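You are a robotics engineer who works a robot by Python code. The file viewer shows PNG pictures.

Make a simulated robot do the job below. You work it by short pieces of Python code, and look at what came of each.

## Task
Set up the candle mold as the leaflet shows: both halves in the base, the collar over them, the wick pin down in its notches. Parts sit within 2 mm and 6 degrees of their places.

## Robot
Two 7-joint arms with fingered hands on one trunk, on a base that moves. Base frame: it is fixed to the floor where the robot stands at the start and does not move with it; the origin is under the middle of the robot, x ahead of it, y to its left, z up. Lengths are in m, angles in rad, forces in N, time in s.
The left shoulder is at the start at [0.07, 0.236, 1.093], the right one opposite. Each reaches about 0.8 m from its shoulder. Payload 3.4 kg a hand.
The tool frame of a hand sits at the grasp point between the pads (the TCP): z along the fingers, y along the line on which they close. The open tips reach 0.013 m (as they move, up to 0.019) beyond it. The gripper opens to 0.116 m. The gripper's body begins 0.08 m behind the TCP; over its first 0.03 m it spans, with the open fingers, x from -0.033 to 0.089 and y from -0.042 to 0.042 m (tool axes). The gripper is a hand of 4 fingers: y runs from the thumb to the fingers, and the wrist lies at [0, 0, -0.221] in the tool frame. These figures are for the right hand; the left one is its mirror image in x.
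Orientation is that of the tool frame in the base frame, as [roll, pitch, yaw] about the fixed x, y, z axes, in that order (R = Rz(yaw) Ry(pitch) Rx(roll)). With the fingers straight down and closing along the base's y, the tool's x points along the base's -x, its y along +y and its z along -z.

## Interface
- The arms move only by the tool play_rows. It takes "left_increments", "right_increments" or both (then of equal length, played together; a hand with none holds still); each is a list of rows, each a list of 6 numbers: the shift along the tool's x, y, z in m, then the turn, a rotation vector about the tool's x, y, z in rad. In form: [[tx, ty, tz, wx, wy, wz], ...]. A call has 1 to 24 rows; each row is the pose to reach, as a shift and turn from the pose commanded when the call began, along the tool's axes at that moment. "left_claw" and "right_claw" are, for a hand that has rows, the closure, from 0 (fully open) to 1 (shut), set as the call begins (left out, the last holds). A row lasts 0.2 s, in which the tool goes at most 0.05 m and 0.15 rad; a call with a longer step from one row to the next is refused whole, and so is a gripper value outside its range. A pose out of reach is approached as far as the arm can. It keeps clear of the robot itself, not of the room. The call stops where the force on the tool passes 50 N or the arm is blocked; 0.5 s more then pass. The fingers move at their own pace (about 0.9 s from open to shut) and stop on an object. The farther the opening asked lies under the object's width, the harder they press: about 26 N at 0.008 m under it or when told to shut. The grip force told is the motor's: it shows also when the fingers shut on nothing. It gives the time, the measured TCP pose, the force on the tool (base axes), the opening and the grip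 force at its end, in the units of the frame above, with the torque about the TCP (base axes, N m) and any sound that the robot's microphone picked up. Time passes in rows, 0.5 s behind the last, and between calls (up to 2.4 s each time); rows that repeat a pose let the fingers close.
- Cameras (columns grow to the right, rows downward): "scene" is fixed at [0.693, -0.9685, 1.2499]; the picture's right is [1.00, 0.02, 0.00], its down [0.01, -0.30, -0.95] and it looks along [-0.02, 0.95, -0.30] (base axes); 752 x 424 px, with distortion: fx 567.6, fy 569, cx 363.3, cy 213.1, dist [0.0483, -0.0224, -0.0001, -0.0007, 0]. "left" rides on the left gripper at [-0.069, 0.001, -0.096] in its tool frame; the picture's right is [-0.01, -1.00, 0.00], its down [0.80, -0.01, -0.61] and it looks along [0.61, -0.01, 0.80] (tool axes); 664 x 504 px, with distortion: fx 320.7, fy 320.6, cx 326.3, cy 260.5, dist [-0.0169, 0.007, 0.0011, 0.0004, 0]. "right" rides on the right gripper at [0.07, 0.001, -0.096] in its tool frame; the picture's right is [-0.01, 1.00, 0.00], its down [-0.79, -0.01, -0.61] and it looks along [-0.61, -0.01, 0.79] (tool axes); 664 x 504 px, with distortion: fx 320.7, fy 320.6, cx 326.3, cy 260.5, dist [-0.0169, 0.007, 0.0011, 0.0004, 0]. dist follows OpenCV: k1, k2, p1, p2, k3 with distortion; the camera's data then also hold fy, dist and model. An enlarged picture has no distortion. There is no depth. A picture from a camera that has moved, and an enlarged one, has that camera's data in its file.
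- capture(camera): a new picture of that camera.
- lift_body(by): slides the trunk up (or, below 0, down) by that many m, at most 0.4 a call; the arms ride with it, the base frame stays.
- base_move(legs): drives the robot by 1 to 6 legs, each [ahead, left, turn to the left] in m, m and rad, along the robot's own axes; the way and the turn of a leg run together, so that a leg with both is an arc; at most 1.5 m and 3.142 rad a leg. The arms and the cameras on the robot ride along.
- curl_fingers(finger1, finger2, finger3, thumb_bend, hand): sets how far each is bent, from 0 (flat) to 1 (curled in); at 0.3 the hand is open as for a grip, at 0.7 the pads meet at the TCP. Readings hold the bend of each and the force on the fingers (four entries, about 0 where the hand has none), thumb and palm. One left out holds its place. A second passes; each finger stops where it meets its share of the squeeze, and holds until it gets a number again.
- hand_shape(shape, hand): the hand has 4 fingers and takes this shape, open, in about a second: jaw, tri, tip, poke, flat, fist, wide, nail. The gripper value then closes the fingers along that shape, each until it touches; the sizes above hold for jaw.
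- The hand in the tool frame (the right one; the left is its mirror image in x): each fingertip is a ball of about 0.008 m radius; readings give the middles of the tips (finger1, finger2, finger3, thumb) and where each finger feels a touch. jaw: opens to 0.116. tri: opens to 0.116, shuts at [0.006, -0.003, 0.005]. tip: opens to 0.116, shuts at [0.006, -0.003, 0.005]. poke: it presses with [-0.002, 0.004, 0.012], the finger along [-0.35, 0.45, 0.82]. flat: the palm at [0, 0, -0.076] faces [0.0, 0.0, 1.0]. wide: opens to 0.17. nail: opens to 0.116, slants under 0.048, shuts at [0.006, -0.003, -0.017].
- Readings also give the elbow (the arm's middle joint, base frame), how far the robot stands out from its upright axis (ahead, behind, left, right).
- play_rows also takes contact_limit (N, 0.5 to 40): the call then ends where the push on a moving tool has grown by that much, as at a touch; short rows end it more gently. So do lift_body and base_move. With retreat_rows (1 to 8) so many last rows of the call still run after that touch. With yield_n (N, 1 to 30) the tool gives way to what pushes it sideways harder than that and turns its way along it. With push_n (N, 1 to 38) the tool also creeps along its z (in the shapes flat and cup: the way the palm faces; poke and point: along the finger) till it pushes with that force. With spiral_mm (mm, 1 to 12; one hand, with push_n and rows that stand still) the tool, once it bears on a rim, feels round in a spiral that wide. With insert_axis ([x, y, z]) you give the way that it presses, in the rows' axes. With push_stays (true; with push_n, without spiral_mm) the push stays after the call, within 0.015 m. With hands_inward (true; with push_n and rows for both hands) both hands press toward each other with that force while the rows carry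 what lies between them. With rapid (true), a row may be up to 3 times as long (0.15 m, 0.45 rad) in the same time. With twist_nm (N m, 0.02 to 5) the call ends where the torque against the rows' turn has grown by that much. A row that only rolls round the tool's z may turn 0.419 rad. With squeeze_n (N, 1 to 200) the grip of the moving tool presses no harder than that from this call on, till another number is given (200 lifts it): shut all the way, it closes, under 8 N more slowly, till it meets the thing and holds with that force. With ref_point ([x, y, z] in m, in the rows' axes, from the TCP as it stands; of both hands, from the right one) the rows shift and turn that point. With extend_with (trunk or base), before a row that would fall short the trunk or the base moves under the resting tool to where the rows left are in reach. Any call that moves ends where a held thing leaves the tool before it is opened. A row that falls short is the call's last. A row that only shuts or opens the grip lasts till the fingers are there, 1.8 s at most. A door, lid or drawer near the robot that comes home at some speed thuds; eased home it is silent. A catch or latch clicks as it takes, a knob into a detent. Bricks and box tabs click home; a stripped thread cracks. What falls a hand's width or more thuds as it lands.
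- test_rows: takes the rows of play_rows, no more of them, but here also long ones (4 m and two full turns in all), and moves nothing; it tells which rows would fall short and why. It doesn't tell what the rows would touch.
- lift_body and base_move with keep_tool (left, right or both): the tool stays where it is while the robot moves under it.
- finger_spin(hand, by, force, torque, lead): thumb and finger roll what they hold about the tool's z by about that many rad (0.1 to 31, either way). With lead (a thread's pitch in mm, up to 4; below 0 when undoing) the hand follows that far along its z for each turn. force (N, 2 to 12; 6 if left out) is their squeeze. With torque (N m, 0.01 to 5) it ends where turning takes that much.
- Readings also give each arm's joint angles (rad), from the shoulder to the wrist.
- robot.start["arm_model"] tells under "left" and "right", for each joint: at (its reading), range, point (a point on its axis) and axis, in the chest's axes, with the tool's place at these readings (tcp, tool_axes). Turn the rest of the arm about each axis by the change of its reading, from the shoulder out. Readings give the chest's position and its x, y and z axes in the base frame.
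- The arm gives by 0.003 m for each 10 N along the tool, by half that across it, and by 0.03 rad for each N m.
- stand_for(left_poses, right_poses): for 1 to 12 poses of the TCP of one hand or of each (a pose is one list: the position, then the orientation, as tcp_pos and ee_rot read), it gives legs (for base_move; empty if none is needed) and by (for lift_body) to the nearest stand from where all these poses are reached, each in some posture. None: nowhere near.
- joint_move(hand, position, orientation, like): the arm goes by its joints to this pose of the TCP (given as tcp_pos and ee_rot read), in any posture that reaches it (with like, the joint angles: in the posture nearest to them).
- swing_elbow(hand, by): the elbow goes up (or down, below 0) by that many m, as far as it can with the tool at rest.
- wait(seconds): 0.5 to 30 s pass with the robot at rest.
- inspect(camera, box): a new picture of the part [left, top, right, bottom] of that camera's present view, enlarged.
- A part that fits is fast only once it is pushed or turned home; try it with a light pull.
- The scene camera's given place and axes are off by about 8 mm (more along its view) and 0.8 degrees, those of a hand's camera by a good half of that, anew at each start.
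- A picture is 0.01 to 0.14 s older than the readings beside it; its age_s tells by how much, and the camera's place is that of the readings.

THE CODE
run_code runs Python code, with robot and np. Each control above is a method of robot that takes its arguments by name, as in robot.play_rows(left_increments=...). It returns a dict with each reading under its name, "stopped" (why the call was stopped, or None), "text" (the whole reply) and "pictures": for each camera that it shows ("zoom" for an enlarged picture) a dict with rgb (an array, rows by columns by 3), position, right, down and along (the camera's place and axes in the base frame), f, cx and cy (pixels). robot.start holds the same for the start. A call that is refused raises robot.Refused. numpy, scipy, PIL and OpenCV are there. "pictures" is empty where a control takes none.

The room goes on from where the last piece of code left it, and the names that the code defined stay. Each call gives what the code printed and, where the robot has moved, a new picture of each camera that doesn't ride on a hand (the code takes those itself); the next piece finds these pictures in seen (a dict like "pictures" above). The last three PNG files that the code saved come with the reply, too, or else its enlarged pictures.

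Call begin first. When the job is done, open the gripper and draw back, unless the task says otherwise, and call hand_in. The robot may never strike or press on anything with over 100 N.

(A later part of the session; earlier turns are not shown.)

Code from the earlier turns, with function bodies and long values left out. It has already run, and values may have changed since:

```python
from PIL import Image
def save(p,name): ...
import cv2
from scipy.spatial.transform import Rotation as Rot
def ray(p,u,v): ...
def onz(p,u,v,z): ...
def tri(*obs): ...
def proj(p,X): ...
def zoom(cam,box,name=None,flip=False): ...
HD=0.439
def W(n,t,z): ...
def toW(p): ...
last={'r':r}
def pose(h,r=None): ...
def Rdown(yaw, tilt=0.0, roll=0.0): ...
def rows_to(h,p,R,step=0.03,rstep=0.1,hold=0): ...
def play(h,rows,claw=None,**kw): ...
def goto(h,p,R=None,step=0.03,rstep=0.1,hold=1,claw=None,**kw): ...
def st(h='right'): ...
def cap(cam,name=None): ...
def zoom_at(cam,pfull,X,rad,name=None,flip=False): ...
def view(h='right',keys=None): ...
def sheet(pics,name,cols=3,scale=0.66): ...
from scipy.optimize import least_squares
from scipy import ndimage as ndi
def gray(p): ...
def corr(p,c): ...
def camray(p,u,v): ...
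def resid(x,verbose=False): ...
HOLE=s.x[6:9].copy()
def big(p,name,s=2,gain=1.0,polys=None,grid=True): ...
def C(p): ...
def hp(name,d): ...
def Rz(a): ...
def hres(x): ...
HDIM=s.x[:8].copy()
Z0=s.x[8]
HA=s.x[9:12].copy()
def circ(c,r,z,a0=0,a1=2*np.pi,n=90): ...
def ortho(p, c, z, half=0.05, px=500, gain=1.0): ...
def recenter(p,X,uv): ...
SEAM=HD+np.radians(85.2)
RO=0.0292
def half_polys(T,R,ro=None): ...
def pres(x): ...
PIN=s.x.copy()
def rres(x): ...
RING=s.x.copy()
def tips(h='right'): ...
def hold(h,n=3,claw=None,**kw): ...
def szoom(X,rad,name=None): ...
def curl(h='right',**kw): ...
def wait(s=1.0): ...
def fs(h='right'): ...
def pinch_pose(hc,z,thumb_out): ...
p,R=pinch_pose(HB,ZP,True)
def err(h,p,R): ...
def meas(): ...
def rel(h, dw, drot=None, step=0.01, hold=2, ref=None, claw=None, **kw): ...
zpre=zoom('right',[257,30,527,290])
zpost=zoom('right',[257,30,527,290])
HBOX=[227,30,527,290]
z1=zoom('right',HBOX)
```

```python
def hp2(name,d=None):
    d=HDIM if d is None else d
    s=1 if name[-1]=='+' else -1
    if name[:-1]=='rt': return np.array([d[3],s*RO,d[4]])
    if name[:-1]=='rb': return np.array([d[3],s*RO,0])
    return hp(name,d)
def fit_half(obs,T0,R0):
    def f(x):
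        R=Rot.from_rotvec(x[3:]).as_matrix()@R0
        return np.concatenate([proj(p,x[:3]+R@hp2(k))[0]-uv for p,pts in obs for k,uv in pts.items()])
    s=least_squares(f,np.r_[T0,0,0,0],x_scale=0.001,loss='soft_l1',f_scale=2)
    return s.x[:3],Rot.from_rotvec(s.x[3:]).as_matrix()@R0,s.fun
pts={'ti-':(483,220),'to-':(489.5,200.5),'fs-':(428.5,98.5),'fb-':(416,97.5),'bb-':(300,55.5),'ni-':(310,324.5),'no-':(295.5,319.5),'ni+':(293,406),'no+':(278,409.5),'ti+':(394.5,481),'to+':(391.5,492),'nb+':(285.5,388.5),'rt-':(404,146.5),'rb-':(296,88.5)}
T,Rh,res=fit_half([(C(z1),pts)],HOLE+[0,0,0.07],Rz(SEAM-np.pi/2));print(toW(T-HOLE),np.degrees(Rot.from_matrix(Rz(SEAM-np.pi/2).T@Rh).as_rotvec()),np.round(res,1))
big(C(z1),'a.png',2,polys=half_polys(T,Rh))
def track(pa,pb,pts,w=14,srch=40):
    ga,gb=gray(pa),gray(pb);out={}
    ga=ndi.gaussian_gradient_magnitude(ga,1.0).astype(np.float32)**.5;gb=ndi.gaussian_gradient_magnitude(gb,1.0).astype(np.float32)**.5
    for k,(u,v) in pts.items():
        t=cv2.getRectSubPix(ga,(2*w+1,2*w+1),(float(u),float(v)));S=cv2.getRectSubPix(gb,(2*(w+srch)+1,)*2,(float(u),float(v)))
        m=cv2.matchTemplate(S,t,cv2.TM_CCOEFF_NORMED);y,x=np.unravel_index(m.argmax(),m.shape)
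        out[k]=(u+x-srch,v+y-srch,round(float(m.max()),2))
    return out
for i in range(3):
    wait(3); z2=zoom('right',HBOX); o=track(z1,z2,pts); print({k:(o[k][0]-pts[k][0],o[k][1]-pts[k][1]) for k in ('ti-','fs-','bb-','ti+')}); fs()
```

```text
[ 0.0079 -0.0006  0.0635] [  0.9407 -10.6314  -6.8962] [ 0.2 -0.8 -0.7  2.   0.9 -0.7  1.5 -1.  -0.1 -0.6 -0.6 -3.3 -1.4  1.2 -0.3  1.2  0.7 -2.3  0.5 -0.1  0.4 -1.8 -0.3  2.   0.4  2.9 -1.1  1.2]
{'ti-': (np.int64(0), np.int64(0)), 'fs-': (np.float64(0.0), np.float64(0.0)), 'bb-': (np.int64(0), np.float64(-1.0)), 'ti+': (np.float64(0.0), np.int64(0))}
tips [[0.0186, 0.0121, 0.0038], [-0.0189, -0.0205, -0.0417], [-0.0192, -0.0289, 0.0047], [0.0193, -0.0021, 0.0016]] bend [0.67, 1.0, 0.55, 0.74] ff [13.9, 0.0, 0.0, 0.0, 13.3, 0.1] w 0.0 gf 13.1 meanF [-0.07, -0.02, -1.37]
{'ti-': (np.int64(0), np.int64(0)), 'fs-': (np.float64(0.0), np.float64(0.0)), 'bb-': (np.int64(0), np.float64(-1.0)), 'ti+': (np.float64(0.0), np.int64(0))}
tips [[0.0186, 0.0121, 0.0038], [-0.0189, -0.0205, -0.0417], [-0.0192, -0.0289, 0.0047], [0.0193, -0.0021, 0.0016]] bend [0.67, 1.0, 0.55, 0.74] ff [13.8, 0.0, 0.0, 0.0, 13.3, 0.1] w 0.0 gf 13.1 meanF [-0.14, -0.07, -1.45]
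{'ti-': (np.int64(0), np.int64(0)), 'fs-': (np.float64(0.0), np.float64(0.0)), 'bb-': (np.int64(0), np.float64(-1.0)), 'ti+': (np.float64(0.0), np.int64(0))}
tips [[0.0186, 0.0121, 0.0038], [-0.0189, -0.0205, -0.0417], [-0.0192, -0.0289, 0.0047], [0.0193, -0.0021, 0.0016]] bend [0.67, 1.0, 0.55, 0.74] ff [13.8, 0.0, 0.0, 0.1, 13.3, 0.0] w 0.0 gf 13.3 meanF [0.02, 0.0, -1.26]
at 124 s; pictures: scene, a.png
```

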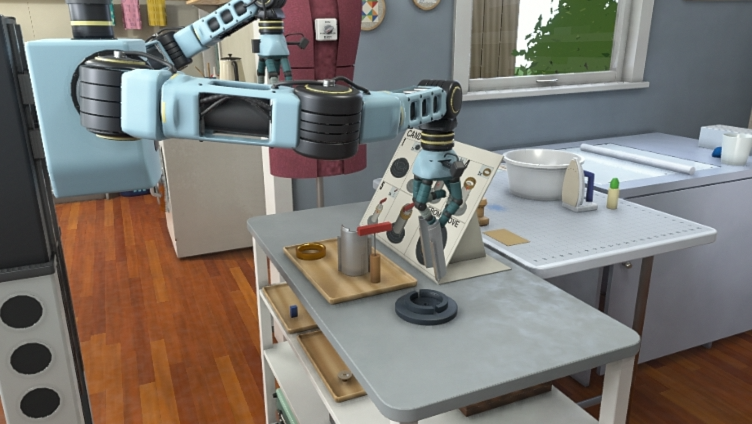

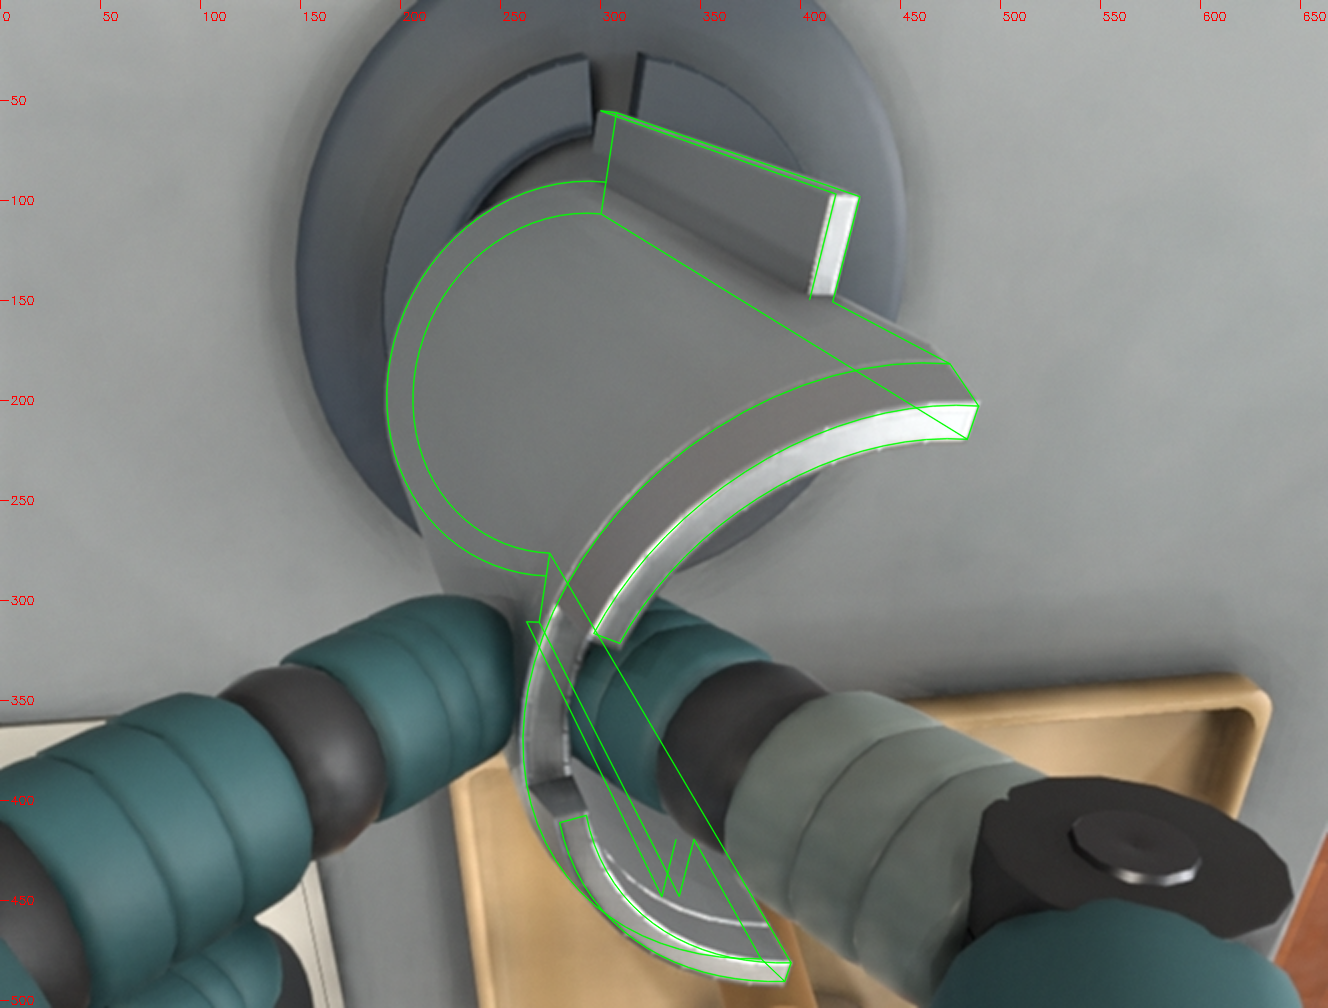

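```python
def camT(p): return np.array(p['position']),np.stack([p['right'],p['down'],p['along']],1)
def toCam(p,T,R): o,Rc=camT(p); return Rc.T@(T-o),Rc.T@R
def fromCam(p,Tc,Rcm): o,Rc=camT(p); return o+Rc@Tc,Rc@Rcm
def seg(a,b,n): t=np.linspace(0.12,0.88,n)[:,None]; return np.array(a)*(1-t)+np.array(b)*t
def samples(curves):
    P=np.vstack(curves);Tn=np.vstack([np.gradient(c,axis=0) for c in curves]);return P,Tn/np.linalg.norm(Tn,axis=1)[:,None]
def edge_search(p,g,P,Tn,rng,thr=1.0):
    uv=proj(p,P);t=proj(p,P+Tn*1e-4)-uv;t/=np.linalg.norm(t,axis=1)[:,None];nr=np.stack([-t[:,1],t[:,0]],1)
    s=np.arange(-rng,rng+.01,0.5);acc=0
    for k in (-3,-1.5,0,1.5,3):
        Q=uv[:,None]+nr[:,None]*s[None,:,None]+k*t[:,None]
        acc=acc+np.stack([ndi.map_coordinates(g[...,c],[Q[...,1],Q[...,0]],order=1,mode='nearest') for c in range(3)],-1)/5
    d=np.linalg.norm(np.gradient(acc,axis=1),axis=-1)*2/np.sqrt(3)
    sc=np.sqrt(d)*np.exp(-(s/rng)**2*0.5);k=sc.argmax(1);H,Wd=g.shape[:2]
    ok=(d[np.arange(len(k)),k]>thr)&(k>0)&(k<len(s)-1)&(uv[:,0]>3)&(uv[:,0]<Wd-4)&(uv[:,1]>3)&(uv[:,1]<H-4)
    return uv+nr*s[k][:,None],nr,ok
def edge_fit(p,P,Tn,T,R,dof=(0,1,2,3,4,5),rngs=(10,6,4,3),thr=1.0):
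    g=cv2.GaussianBlur(np.asarray(p['rgb']).astype(np.float32),(0,0),1.0);dof=list(dof)
    for rng in rngs:
        q,nr,ok=edge_search(p,g,P@R.T+T,Tn@R.T,rng,thr)
        def f(y):
            x=np.zeros(6);x[dof]=y;R2=Rot.from_rotvec(x[3:]).as_matrix()@R
            return np.sum((proj(p,P[ok]@R2.T+T+x[:3])-q[ok])*nr[ok],1)
        s=least_squares(f,np.zeros(len(dof)),x_scale=0.001,loss='cauchy',f_scale=max(1,rng/4));x=np.zeros(6);x[dof]=s.x
        T=T+x[:3];R=Rot.from_rotvec(x[3:]).as_matrix()@R
    return T,R,(round(float(np.median(np.abs(s.fun))),2),int(ok.sum()),len(ok))
HDIM[0]=0.0251;HDIM[1]=0.0278;RO=0.0294
def half_edges(s):
    ri,rt,rf,ft,fh,H,nw,nd=HDIM;d=np.radians
    cs=[circ((0,0),ri,H,s*d(24),s*d(86),16),circ((0,0),rt,H,s*d(24),s*d(86),16),circ((0,0),ri,H,-s*d(24),-s*d(86),10),circ((0,0),rt,H,-s*d(40),-s*d(86),10),
        seg([0,s*ri,H],[0,s*rt,H],4),seg([0,-s*ri,H],[0,-s*rt,H],4),seg([0,s*rf,fh],[0,s*RO,fh],6),seg([ft,s*rf,fh],[ft,s*RO,fh],6),seg([0,s*rf,fh],[ft,s*rf,fh],3),
        seg([ft/2,s*rf,0.002],[ft/2,s*rf,fh-0.005],14),seg([ft,s*rf,0],[ft,s*RO,0],5),circ((0,0),RO,0,s*d(5),s*d(82),28)]
    return samples(cs)
def base_edges():
    d=np.radians;cs=[]
    for a0 in (-90,90):
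        cs+=[circ((0,0),0.0412,0.0119,d(a0+9),d(a0+171),50),circ((0,0),0.0324,0.0119,d(a0+9),d(a0+171),40)]
        for e in (-6.8,6.8):
            u=np.array([np.cos(d(a0+e)),np.sin(d(a0+e)),0]);cs.append(seg(u*0.0324+[0,0,0.0119],u*0.0412+[0,0,0.0119],8))
    return cs
def half_mask(p,T,R,dil=9):
    ri,rt,rf,ft,fh,H,nw,nd=HDIM;m=np.zeros(p['rgb'].shape[:2],'uint8');a=np.linspace(-np.pi/2,np.pi/2,25)
    boxes=[[[r*np.cos(b),r*np.sin(b),z] for r in (ri,RO) for b in a[i:i+2] for z in (0,H)] for i in range(24)]
    boxes+=[[[x,s*y,z] for x in (0,ft) for y in (RO,rf) for z in (0,fh)] for s in (1,-1)]
    for b in boxes: cv2.fillConvexPoly(m,cv2.convexHull(np.round(proj(p,np.array(b)@R.T+T)).astype(np.int32)),1)
    return cv2.dilate(m,np.ones((2*dil+1,)*2,'uint8'))
def teal_mask(p,dil=12):
    a=cv2.GaussianBlur(np.asarray(p['rgb']).astype(np.float32),(0,0),2)
    m=((a[...,1]>a[...,0]*1.35)&(a[...,1]>a[...,2]*0.85)).astype('uint8');m=cv2.morphologyEx(m,cv2.MORPH_OPEN,np.ones((7,7),'uint8'))
    return cv2.dilate(m,np.ones((2*dil+1,)*2,'uint8'))
def unmasked(p,P,m):
    uv=np.round(proj(p,P)).astype(int);H,Wd=m.shape;ins=(uv[:,0]>=0)&(uv[:,0]<Wd)&(uv[:,1]>=0)&(uv[:,1]<H)
    ok=np.zeros(len(P),bool);ok[ins]=m[uv[ins,1],uv[ins,0]]==0;return ok
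def fit_base(p,masks,T=None,rngs=(14,8,5,3)):
    P,Tn=samples(base_edges());R=Rz(SEAM-np.pi/2);T=HOLE.copy() if T is None else T
    ok=unmasked(p,P@R.T+T,sum(masks))
    T,R,q=edge_fit(p,P[ok],Tn[ok],T,R,dof=(0,1),rngs=rngs,thr=0.7)
    return T,R,q
HELD={'pose':toCam(C(z1),T,Rh),'s':-1,'tgt':SEAM-np.pi/2,'others':[]}
def measure(name='a.png',rngs=(10,6,4,3)):
    p=C(zoom('right',HBOX));T,R=fromCam(p,*HELD['pose']);P,Tn=half_edges(HELD['s'])
    T,R,q=edge_fit(p,P,Tn,T,R,rngs=rngs);HELD['pose']=toCam(p,T,R)
    Tb,Rb,qb=fit_base(p,[half_mask(p,T,R),teal_mask(p)]+[half_mask(p,*o) for o in HELD['others']])
    Rt=Rz(HELD['tgt']);rv=Rot.from_matrix(Rt.T@R).as_rotvec()
    print('half rel socket (X,Y,Z mm)',np.round(Rt.T@(T-Tb)*1000,2),'rot deg',np.round(np.degrees(rv),2),q,'base shift',np.round(toW(Tb-HOLE)*1000,2),qb)
    if name: big(p,name,2,1.3,polys=half_polys(T,R)+[c@Rb.T+Tb for c in base_edges()])
    HELD.update(T=T,R=R,Tb=Tb,p=p);return T,R,Tb
def align(off,step=0.005,rot=True,**kw):
    Rt=Rz(HELD['tgt']);T,R,Tb=HELD['T'],HELD['R'],HELD['Tb']
    return rel('right',Tb+Rt@np.array(off)-T,Rot.from_matrix(Rt@R.T).as_rotvec() if rot else None,step=step,ref=T,**kw)
measure(None)
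align([0,0,0.035]);wait(2.0);st();fs()
measure(rngs=(25,14,8,5,3))
szoom(HOLE+[0,0,0.07],0.10,'c.png')
```

```text
half rel socket (X,Y,Z mm) [ 8.07 -1.04 63.18] rot deg [  0.57 -10.64  -6.56] (0.48, 121, 122) base shift [-0.14  0.56  0.  ] (0.45, 51, 51)
right W [ 0.7616 -0.3006  0.8874] pos [0.8171, 0.0516, 0.8874] rot [2.961, 0.008, -1.112] F [0.4, 1.4, -1.4] T [0.03, -0.01, 0.02] w 0.0 gf 14.4 q [1.417, 0.274, -1.463, 0.635, -1.646, 1.656, 0.337]
tips [[0.0186, 0.0121, 0.0038], [-0.0189, -0.0205, -0.0417], [-0.0192, -0.0289, 0.0047], [0.0193, -0.0021, 0.0016]] bend [0.67, 1.0, 0.55, 0.74] ff [13.9, 0.0, 0.0, 0.0, 13.6, 0.0] w 0.0 gf 14.4 meanF [-0.06, 0.2, -1.5]
half rel socket (X,Y,Z mm) [ 5.75  0.4  32.81] rot deg [ 0.17 -3.61 -2.37] (0.49, 119, 122) base shift [0.34 1.26 0.  ] (0.48, 62, 62)
at 128 s; pictures: scene, a.png, c.png
```

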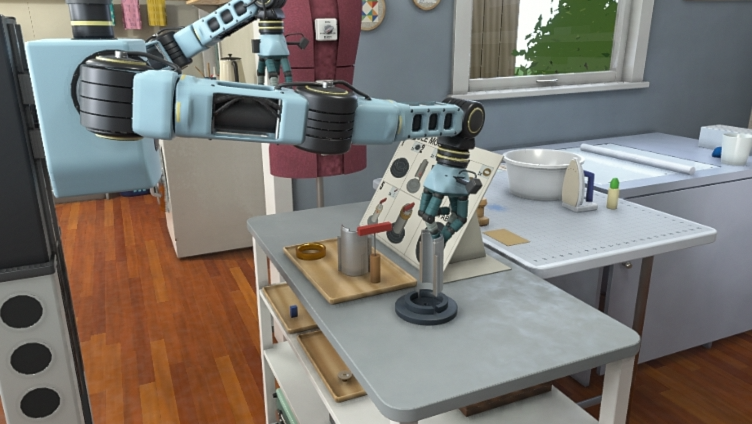

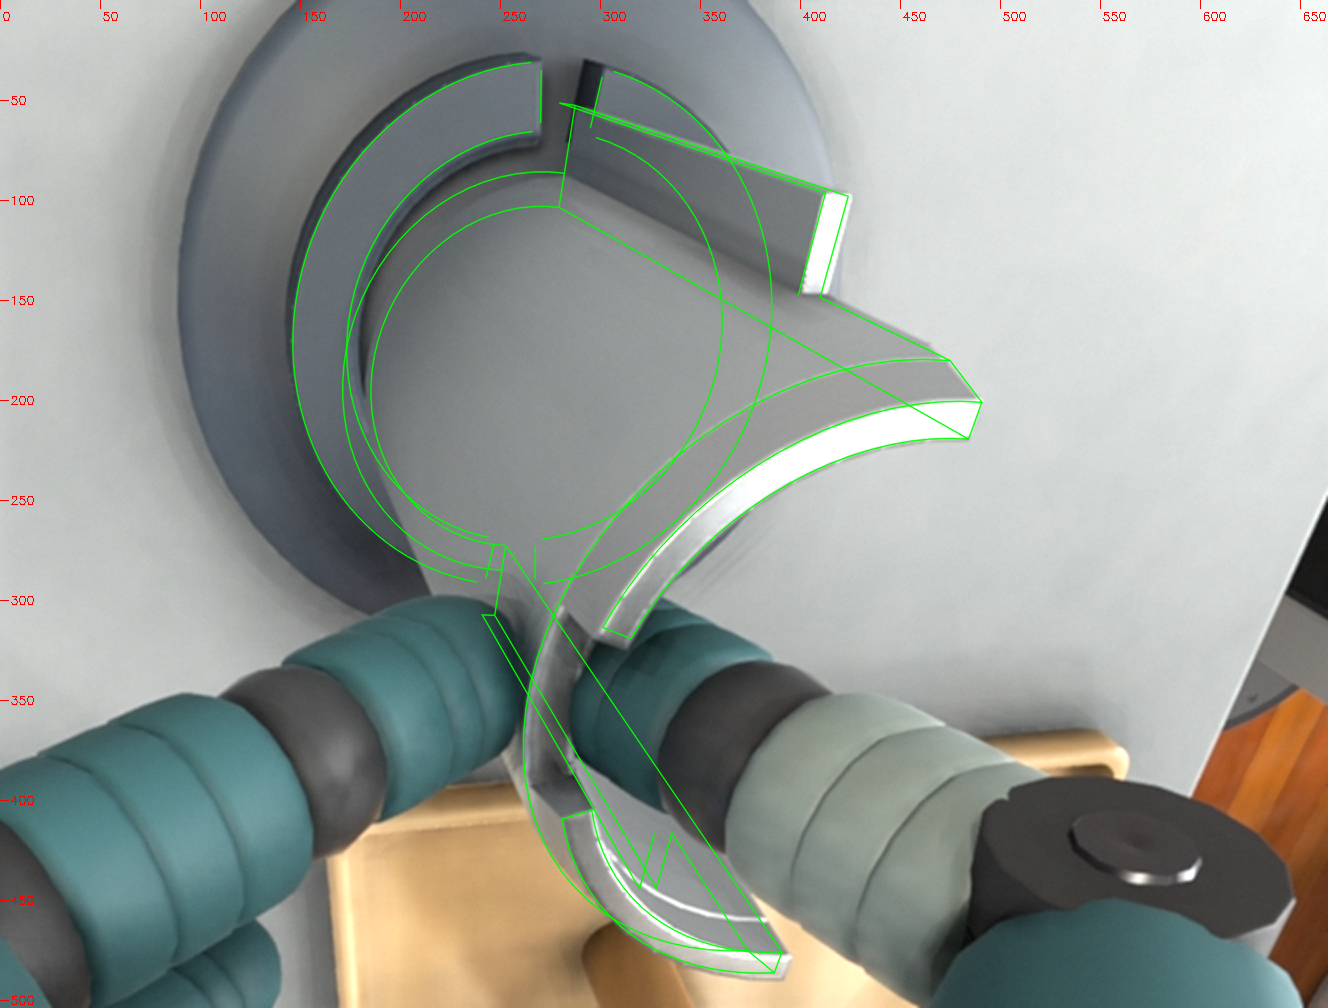

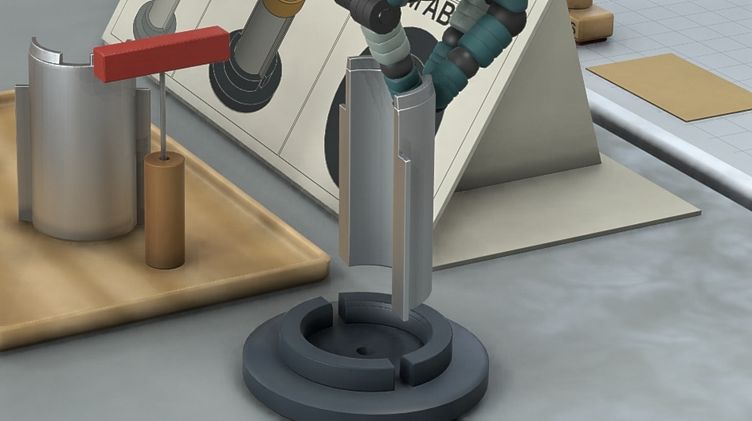

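```python
sA=szoom(W(0.68,-0.125,0.812),0.068);sBs=szoom(HOLE+[0,0,0.06],0.085);sR=szoom(np.r_[RING[:2],0.757],0.04)
def pin_polys(T,R,rod=0.11):
    a,b,c=PIN[6]/2,PIN[7]/2,PIN[8];P=[np.array([[a,b,z],[a,-b,z],[-a,-b,z],[-a,b,z],[a,b,z]]) for z in (0,-c)]
    P+=[np.array([[x,y,0],[x,y,-c]]) for x in (a,-a) for y in (b,-b)]+[np.array([[0,0,-c],[0,0,-c-rod]])]
    return [q@R.T+T for q in P]
big(sA,'a.png',2);big(sBs,'b.png',2,1.3);big(sR,'c.png',1)
```

```text
at 128 s; pictures: a.png, b.png, c.png
```

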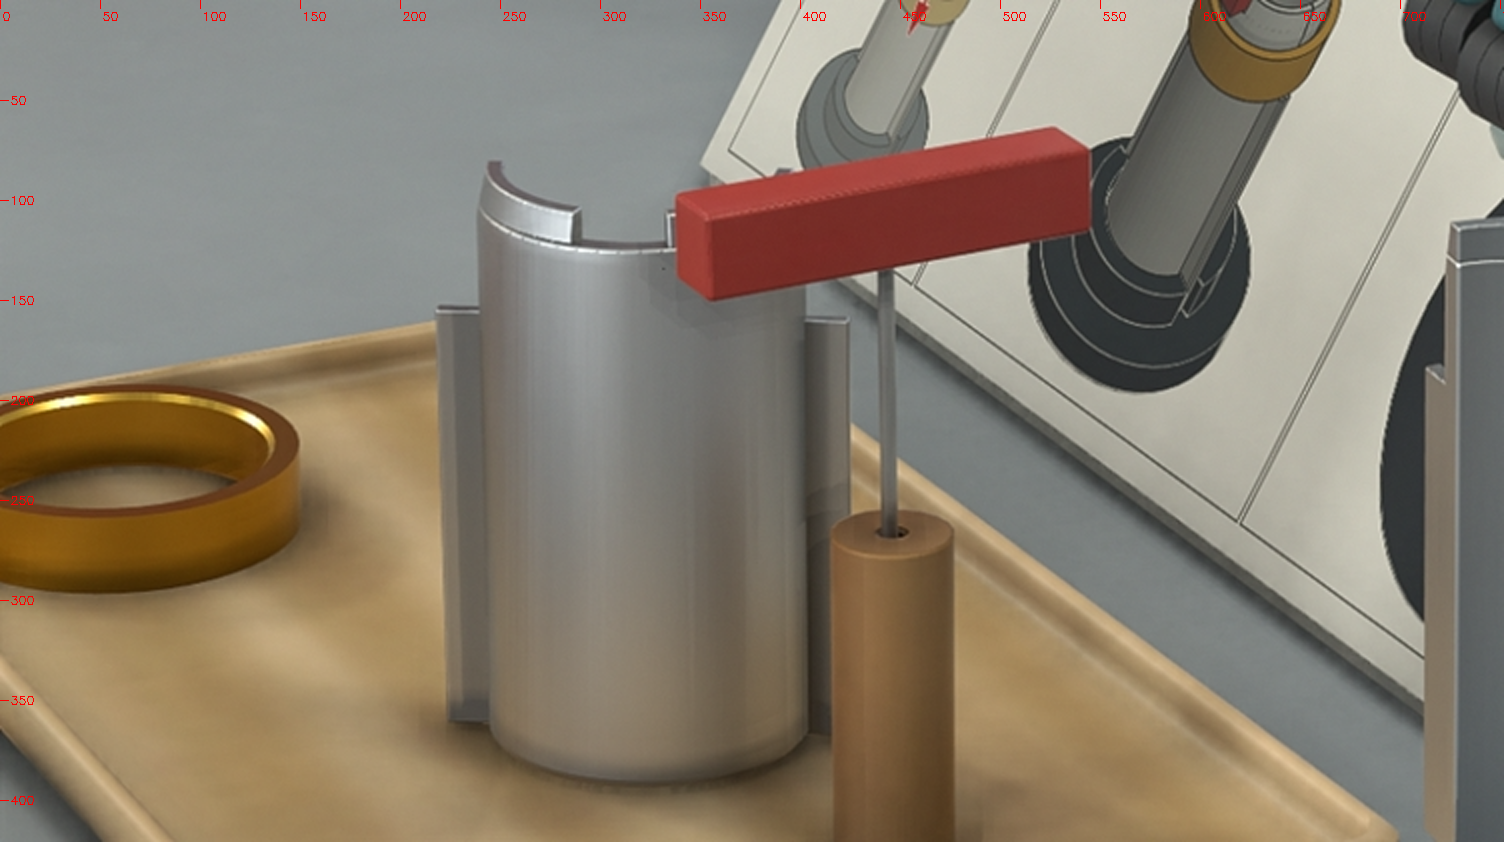

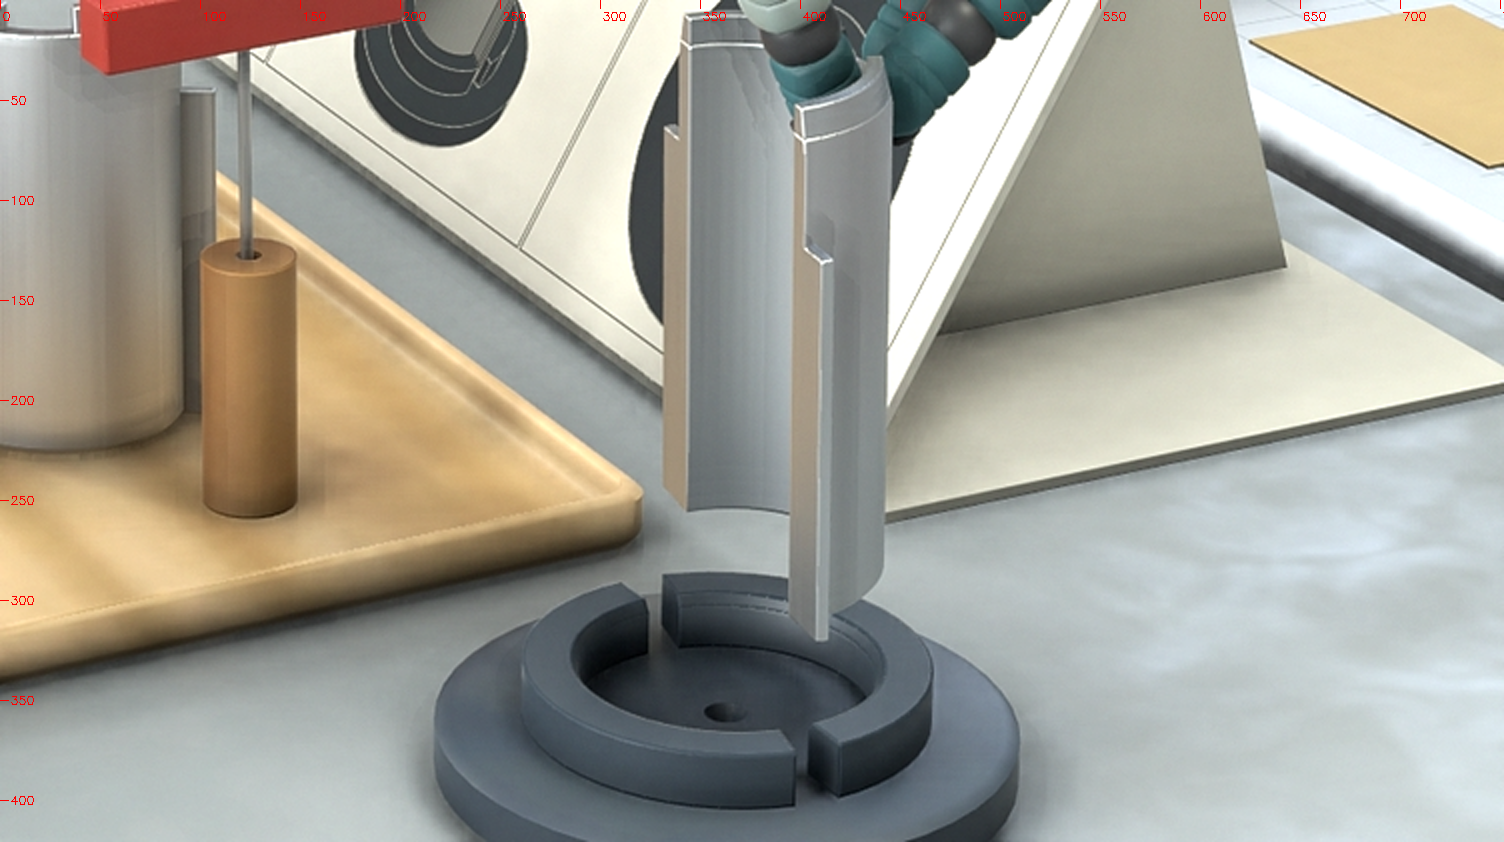

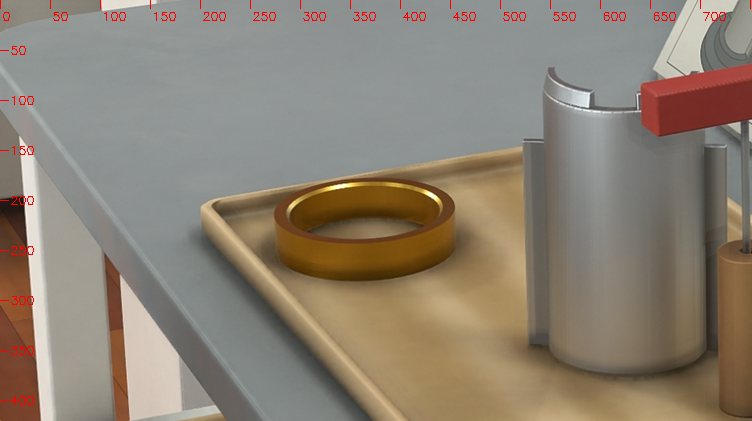

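```python
RB=Rz(SEAM-np.pi/2)
def bc(r,a): a=np.radians(a); return HOLE+RB@np.array([r*np.cos(a),r*np.sin(a),0.0119])
def hA_(k): return np.r_[HA[:2],Z0]+Rz(HA[2])@hp2(k)
cal=[(sA,hA_('fb-'),(218.5,155.5)),(sA,hA_('bb-'),(224.5,360.5)),(sA,hA_('fb+'),(424.5,161)),(sA,hA_('to-'),(244.5,81)),(sA,hA_('ti-'),(251,81)),(sA,hA_('no-'),(287,105.5)),(sA,W(0.6944,-0.1641,0.8073),(446.5,266)),
(sBs,HOLE,(362.5,356)),(sBs,bc(.0412,-96.8),(398,376.5)),(sBs,bc(.0412,-83.2),(420.5,371.5)),(sBs,bc(.0324,-96.8),(390.5,365)),(sBs,bc(.0324,-83.2),(406,362)),(sBs,bc(.0412,83.2),(331.5,287.5)),(sBs,bc(.0412,96.8),(312,291.5)),(sBs,bc(.0324,96.8),(323.5,301)),(sBs,bc(.0324,83.2),(339,297)),(sR,RING[:3],(364.5,210.5))]
def sres(c): return np.r_[np.concatenate([proj(corr(p,c),X)[0]-uv for p,X,uv in cal]),c[:3]/0.008,c[3:]/0.012]
s=least_squares(sres,np.zeros(6),x_scale=0.001);CS=s.x.copy();print(CS,np.round(s.fun,1))
def S(p): return corr(p,CS)
spts={'to-':(401.5,55),'ti-':(397.5,53),'fs-':(411,131.5),'fb-':(416.5,130),'bs-':(408.5,320.5),'bb-':(414,319.5),'bi-':(395,306.5),'fs+':(332.5,63.5),'bs+':(332,243.5),'bi+':(344,256),'ti+':(345.5,8)}
pz=HELD['p']; o=track(z1,pz,pts,12,25);print(o)
hpts={k:o[k][:2] for k in ('ti-','to-','fs-','fb-','rt-','ti+','to+','ni-','no+')};hpts['bb-']=(287,53.5)
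pzr=dict(pz);pzr['position']=pz['position']-(HELD['Tb']-HOLE)
for ob in ([(pzr,hpts)],[(S(sBs),spts)],[(pzr,hpts),(S(sBs),spts)]):
    T,Rh,res=fit_half(ob,HOLE+[0,0,0.03],RB);print(RB.T@(T-HOLE)*1000,np.degrees(Rot.from_matrix(RB.T@Rh).as_rotvec()),np.round(res,1))
big(pzr,'a.png',2,1.3,polys=half_polys(T,Rh))
```

```text
[ 0.0058 -0.0046  0.0023 -0.0007  0.0008  0.0119] [-0.3 -0.9 -0.9 -2.  -0.6 -0.3 -0.5 -0.3  0.4 -0.1  0.9  0.9  0.8  1.   0.7  0.7 -0.7 -0.9 -0.8  0.1 -0.5  0.6  1.5  0.5  1.2  0.5 -0.5 -0.  -1.1
 -1.4  0.2 -0.3  0.2  1.6  0.7 -0.6  0.3 -0.1  0.1  1. ]
{'ti-': (np.int64(485), np.int64(218), 0.93), 'to-': (np.float64(490.5), np.float64(199.5), 0.97), 'fs-': (np.float64(425.5), np.float64(98.5), 0.94), 'fb-': (np.int64(413), np.float64(97.5), 0.91), 'bb-': (np.int64(275), np.float64(47.5), 0.49), 'ni-': (np.int64(313), np.float64(324.5), 0.84), 'no-': (np.float64(299.5), np.float64(319.5), 0.75), 'ni+': (np.int64(296), np.int64(406), 0.88), 'no+': (np.int64(280), np.float64(409.5), 0.79), 'ti+': (np.float64(393.5), np.int64(478), 0.59), 'to+': (np.float64(390.5), np.int64(490), 0.73), 'nb+': (np.float64(288.5), np.float64(389.5), 0.89), 'rt-': (np.int64(401), np.float64(145.5), 0.97), 'rb-': (np.int64(286), np.float64(87.5), 0.87)}
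[ 3.1771  0.6863 34.151 ] [ 0.4398 -2.078  -1.2172] [-0.9  1.4  0.   1.2 -0.2 -1.1  0.6 -1.4 -0.3  2.2  1.2  1.4  0.6 -0.1  0.1 -2.6 -0.4 -1.  -0.5 -0.1]
[ 0.1267 -3.369  35.5004] [ 0.7958 -1.3528 -1.3125] [-0.4 -0.5  0.6 -0.9  0.1 -0.2 -0.   0.4  0.   0.2 -0.2  0.2  0.1  0.6  0.1  0.1  0.  -0.5  0.1 -0.8 -0.3  1.4]
[ 2.4116  0.8268 33.7001] [ 0.4906 -1.737  -1.1104] [-2.   0.8 -1.1  0.6 -0.3 -1.   0.5 -1.3 -0.2  2.1  1.2  0.2  0.6 -1.4 -0.4 -3.7 -0.5 -2.5  1.5  0.6 -2.1 -1.  -1.1 -1.3 -1.  -1.2 -1.1 -0.6  0.7
 -1.5  0.4 -1.5  0.8 -0.8 -1.1  0.5  0.4 -0.7  0.5 -1.2 -2.1  1.9]
at 128 s; pictures: a.png
```

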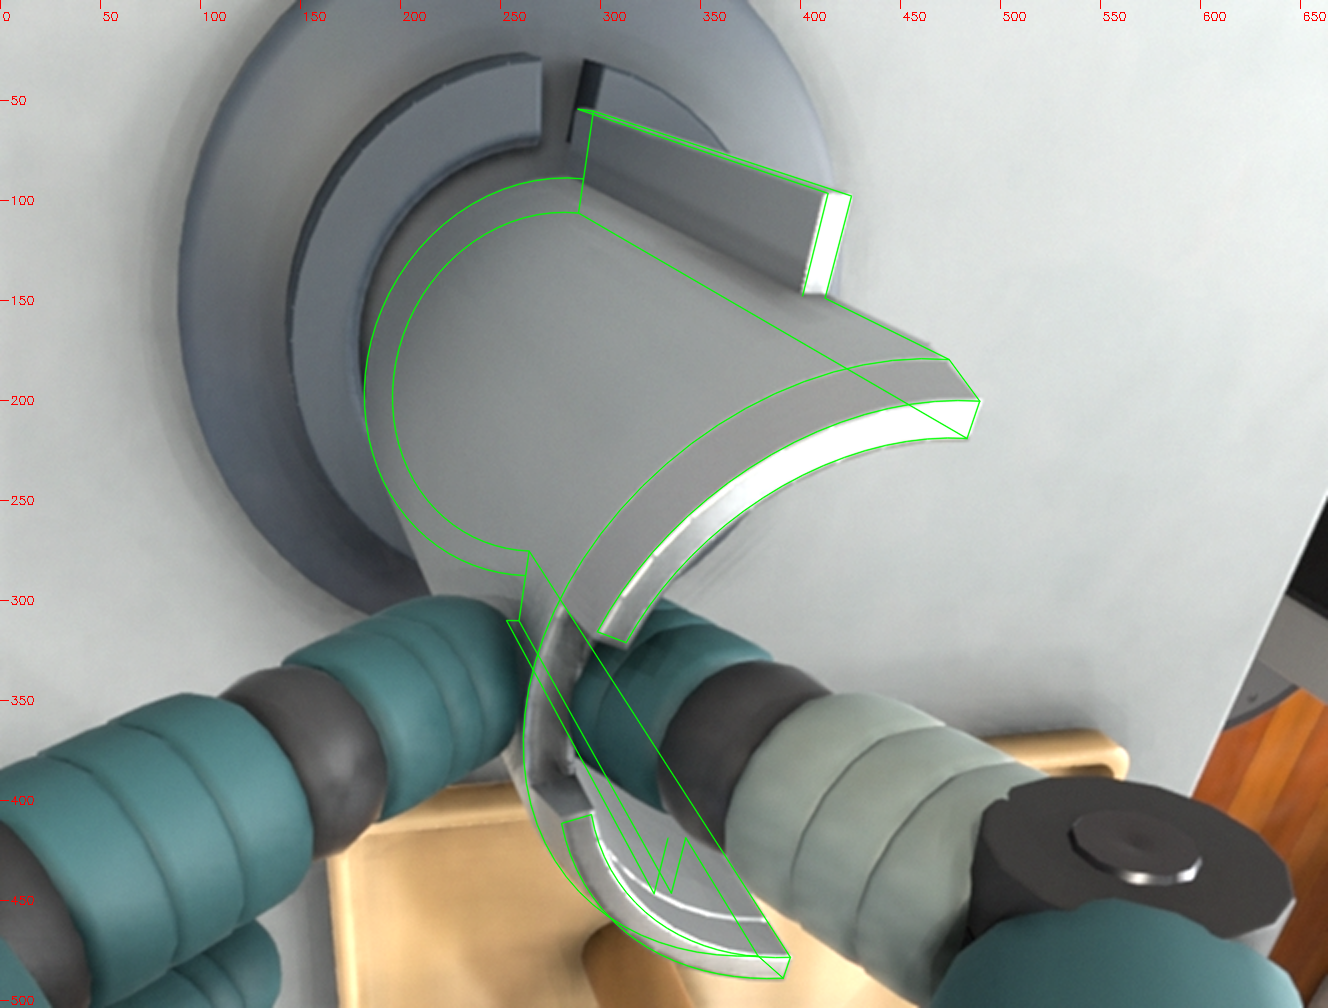

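```python
def sil_edge(p,T,R,side,z0=0.006,z1=0.095,n=14):
    o=R.T@(np.array(p['position'])-T);d=np.hypot(o[0],o[1]);a=np.arctan2(o[1],o[0])+side*np.arccos(RO/d)
    return seg([RO*np.cos(a),RO*np.sin(a),z0],[RO*np.cos(a),RO*np.sin(a),z1],n)
def scene_edges_far(p,T,R,zb=0.0):
    ri,rt,rf,ft,fh,H,nw,nd=HDIM
    cs=[seg([0,rf,zb],[0,rf,fh],12),seg([0,-ri,zb],[0,-ri,H-0.01],12),seg([ft,-rf,zb],[ft,-rf,fh],12),sil_edge(p,T,R,1,0.006+zb),seg([0,ri,0.01+zb],[0,ri,H-0.01],10),circ((0,0),ri+0.001,H,1.0,1.45,6),seg([0,rf,fh],[0,RO,fh],4)]
    return samples(cs)
def joint_fit(obs,T,R,rngs):
    gs=[cv2.GaussianBlur(np.asarray(p['rgb']).astype(np.float32),(0,0),1.0) for p,_,_,_ in obs]
    for rng in rngs:
        M=[edge_search(p,g,P@R.T+T,Tn@R.T,max(2.5,rng*k)) for g,(p,P,Tn,k) in zip(gs,obs)]
        def f(x):
            R2=Rot.from_rotvec(x[3:]).as_matrix()@R
            return np.concatenate([np.sum((proj(p,P[ok]@R2.T+T+x[:3])-q[ok])*nr[ok],1) for (p,P,Tn,k),(q,nr,ok) in zip(obs,M)])
        s=least_squares(f,np.zeros(6),x_scale=0.001,loss='cauchy',f_scale=max(1,rng/4));T=T+s.x[:3];R=Rot.from_rotvec(s.x[3:]).as_matrix()@R
    return T,R,round(float(np.median(np.abs(s.fun))),2)
def measure2(rngs=(6,5,4,3),zb=0.0):
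    p=C(zoom('right',HBOX));ps=S(szoom(HOLE+[0,0,0.06],0.085))
    T,R=fromCam(p,*HELD['pose']);P,Tn=half_edges(HELD['s'])
    Tb,Rb,qb=fit_base(p,[half_mask(p,T,R,12),teal_mask(p)]+[half_mask(p,*o) for o in HELD['others']])
    p['position']=p['position']-(Tb-HOLE);T,R=fromCam(p,*HELD['pose'])
    if zb>0: k=P[:,2]>zb;P,Tn=P[k],Tn[k]
    T,R,q=joint_fit([(p,P,Tn,1),(ps,*HELD['se'](ps,T,R,zb),1)],T,R,rngs);HELD['pose']=toCam(p,T,R)
    Rt=Rz(HELD['tgt']);rv=Rot.from_matrix(Rt.T@R).as_rotvec()
    print('half rel socket (X,Y,Z mm)',np.round(Rt.T@(T-HOLE)*1000,2),'rot deg',np.round(np.degrees(rv),2),q,'base shift',np.round(toW(Tb-HOLE)*1000,2),qb)
    polys=half_polys(T,R)+[c@Rb.T+HOLE for c in base_edges()]
    big(p,'a.png',2,1.3,polys=polys);im=big(ps,None,3,1.3,polys=polys,grid=False);raw=big(ps,None,3,1.3,grid=False)
    Image.fromarray(np.hstack([im[:,750:1500],raw[:,750:1500]])).save('b.png')
    HELD.update(T=T+(Tb-HOLE),R=R,Tb=Tb,p=p,ps=ps);return T,R
HELD.update(pose=toCam(pzr,T,Rh),T=T+(HELD['Tb']-HOLE),R=Rh,se=scene_edges_far)
align([0,0,0.017],step=0.004,contact_limit=3);wait(1.5);st();fs()
measure2();
```

```text
right W [ 0.7616 -0.3013  0.8694] pos [0.8174, 0.051, 0.8694] rot [2.93, -0.004, -1.089] F [0.5, -0.2, -1.9] T [0.02, -0.02, -0.01] w 0.0 gf 14.0 q [1.4, 0.169, -1.48, 0.442, -1.655, 1.649, 0.229]
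tips [[0.0193, 0.0129, 0.0045], [-0.0189, -0.0205, -0.0417], [-0.0192, -0.0289, 0.0047], [0.0193, -0.0021, 0.0016]] bend [0.67, 1.0, 0.55, 0.74] ff [13.8, 0.0, 0.0, 0.0, 13.4, 0.0] w 0.0 gf 14.0 meanF [0.01, -0.03, -1.27]
half rel socket (X,Y,Z mm) [ 0.72 -0.95 17.28] rot deg [-0.08 -0.69  0.17] 0.46 base shift [-0.59 -0.16  0.  ] (0.07, 56, 56)
at 132 s; pictures: scene, a.png, b.png
```

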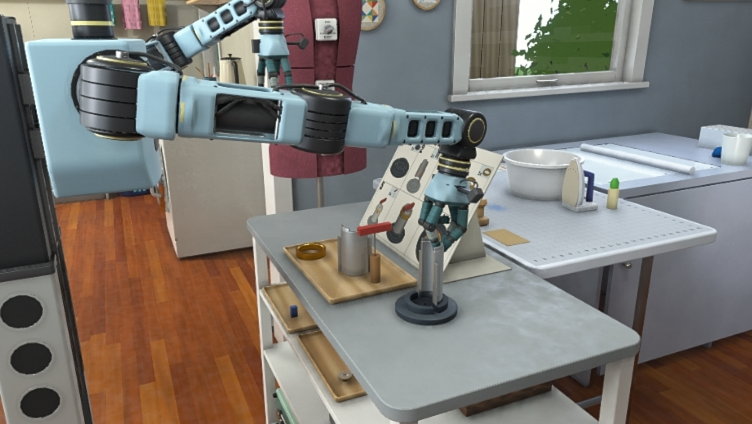

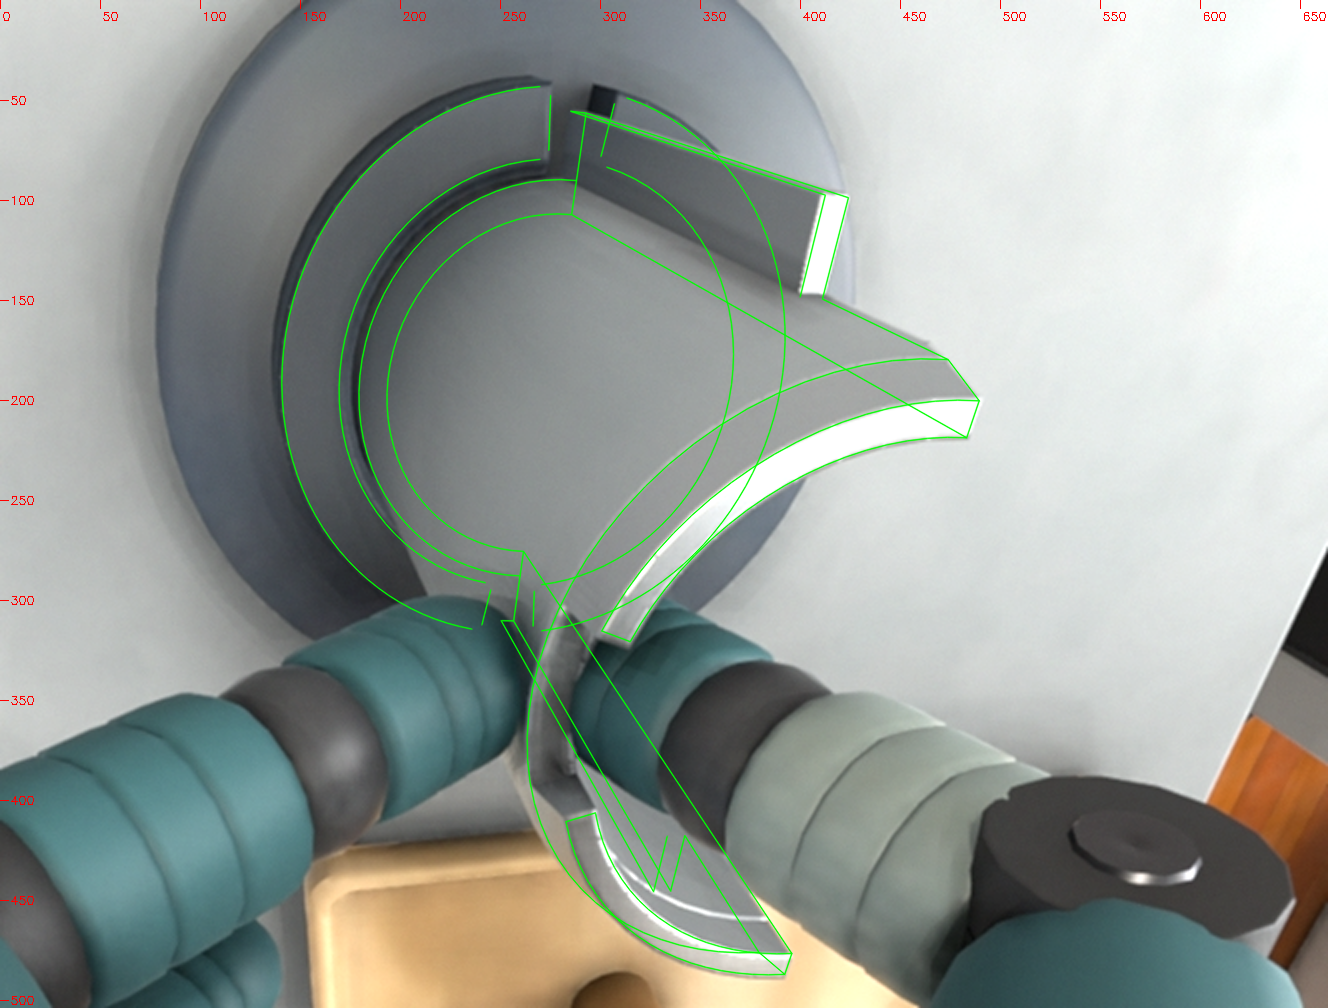

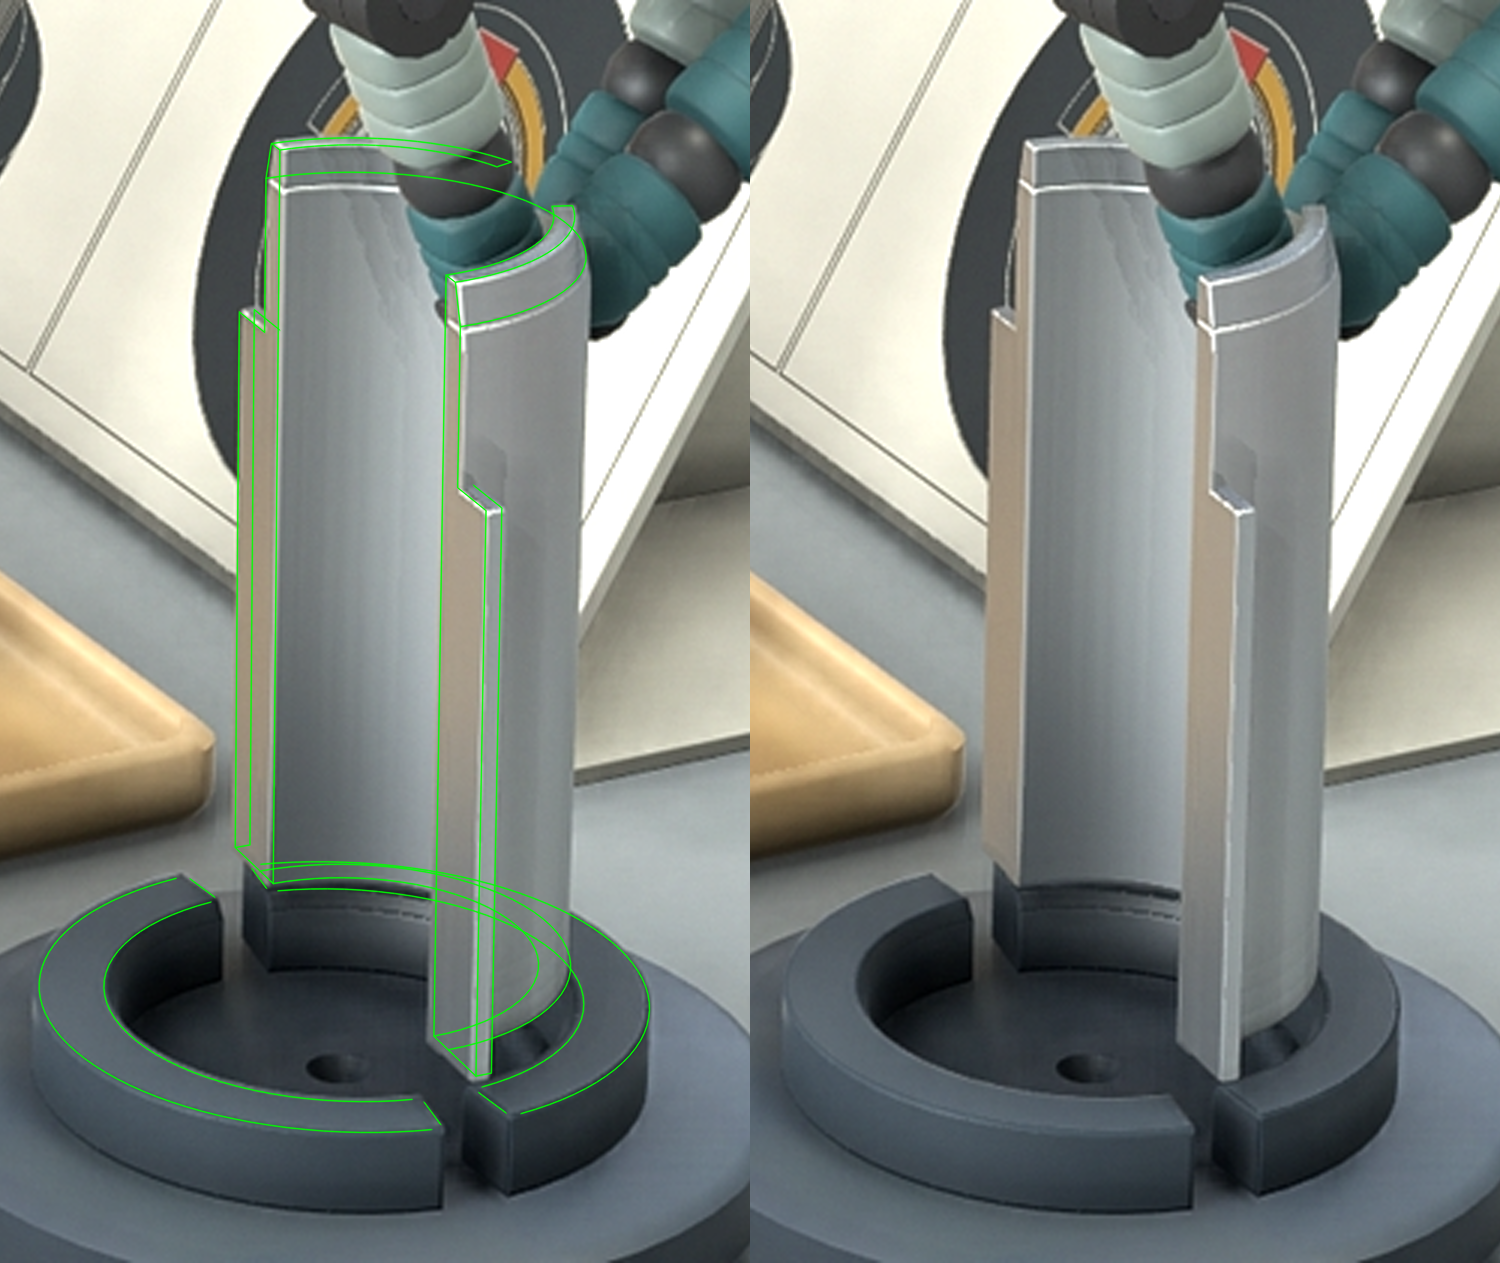

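```python
align([-0.0003,0,0.016],step=0.003,contact_limit=2.5)
rel('right',[0,0,-0.009],step=0.002,contact_limit=2.5);wait(0.8);st();fs()
measure2(zb=0.008);
```

```text
right W [ 0.7611 -0.3001  0.8575] pos [0.8165, 0.0519, 0.8575] rot [2.92, -0.001, -1.09] F [-0.7, -0.2, -2.2] T [0.02, -0.04, 0.0] w 0.0 gf 13.1 q [1.37, 0.093, -1.379, 0.302, -1.759, 1.644, 0.161]
tips [[0.0193, 0.0129, 0.0045], [-0.0189, -0.0205, -0.0417], [-0.0192, -0.0289, 0.0047], [0.0193, -0.0021, 0.0016]] bend [0.67, 1.0, 0.55, 0.74] ff [13.8, 0.0, 0.0, 0.1, 13.5, 0.0] w 0.0 gf 13.1 meanF [0.04, -0.11, -1.17]
half rel socket (X,Y,Z mm) [-1.25  2.28  6.  ] rot deg [ 0.18 -0.82 -0.25] 0.58 base shift [ 1.25 -0.34  0.  ] (0.81, 53, 56)
at 135 s; pictures: scene, a.png, b.png
```

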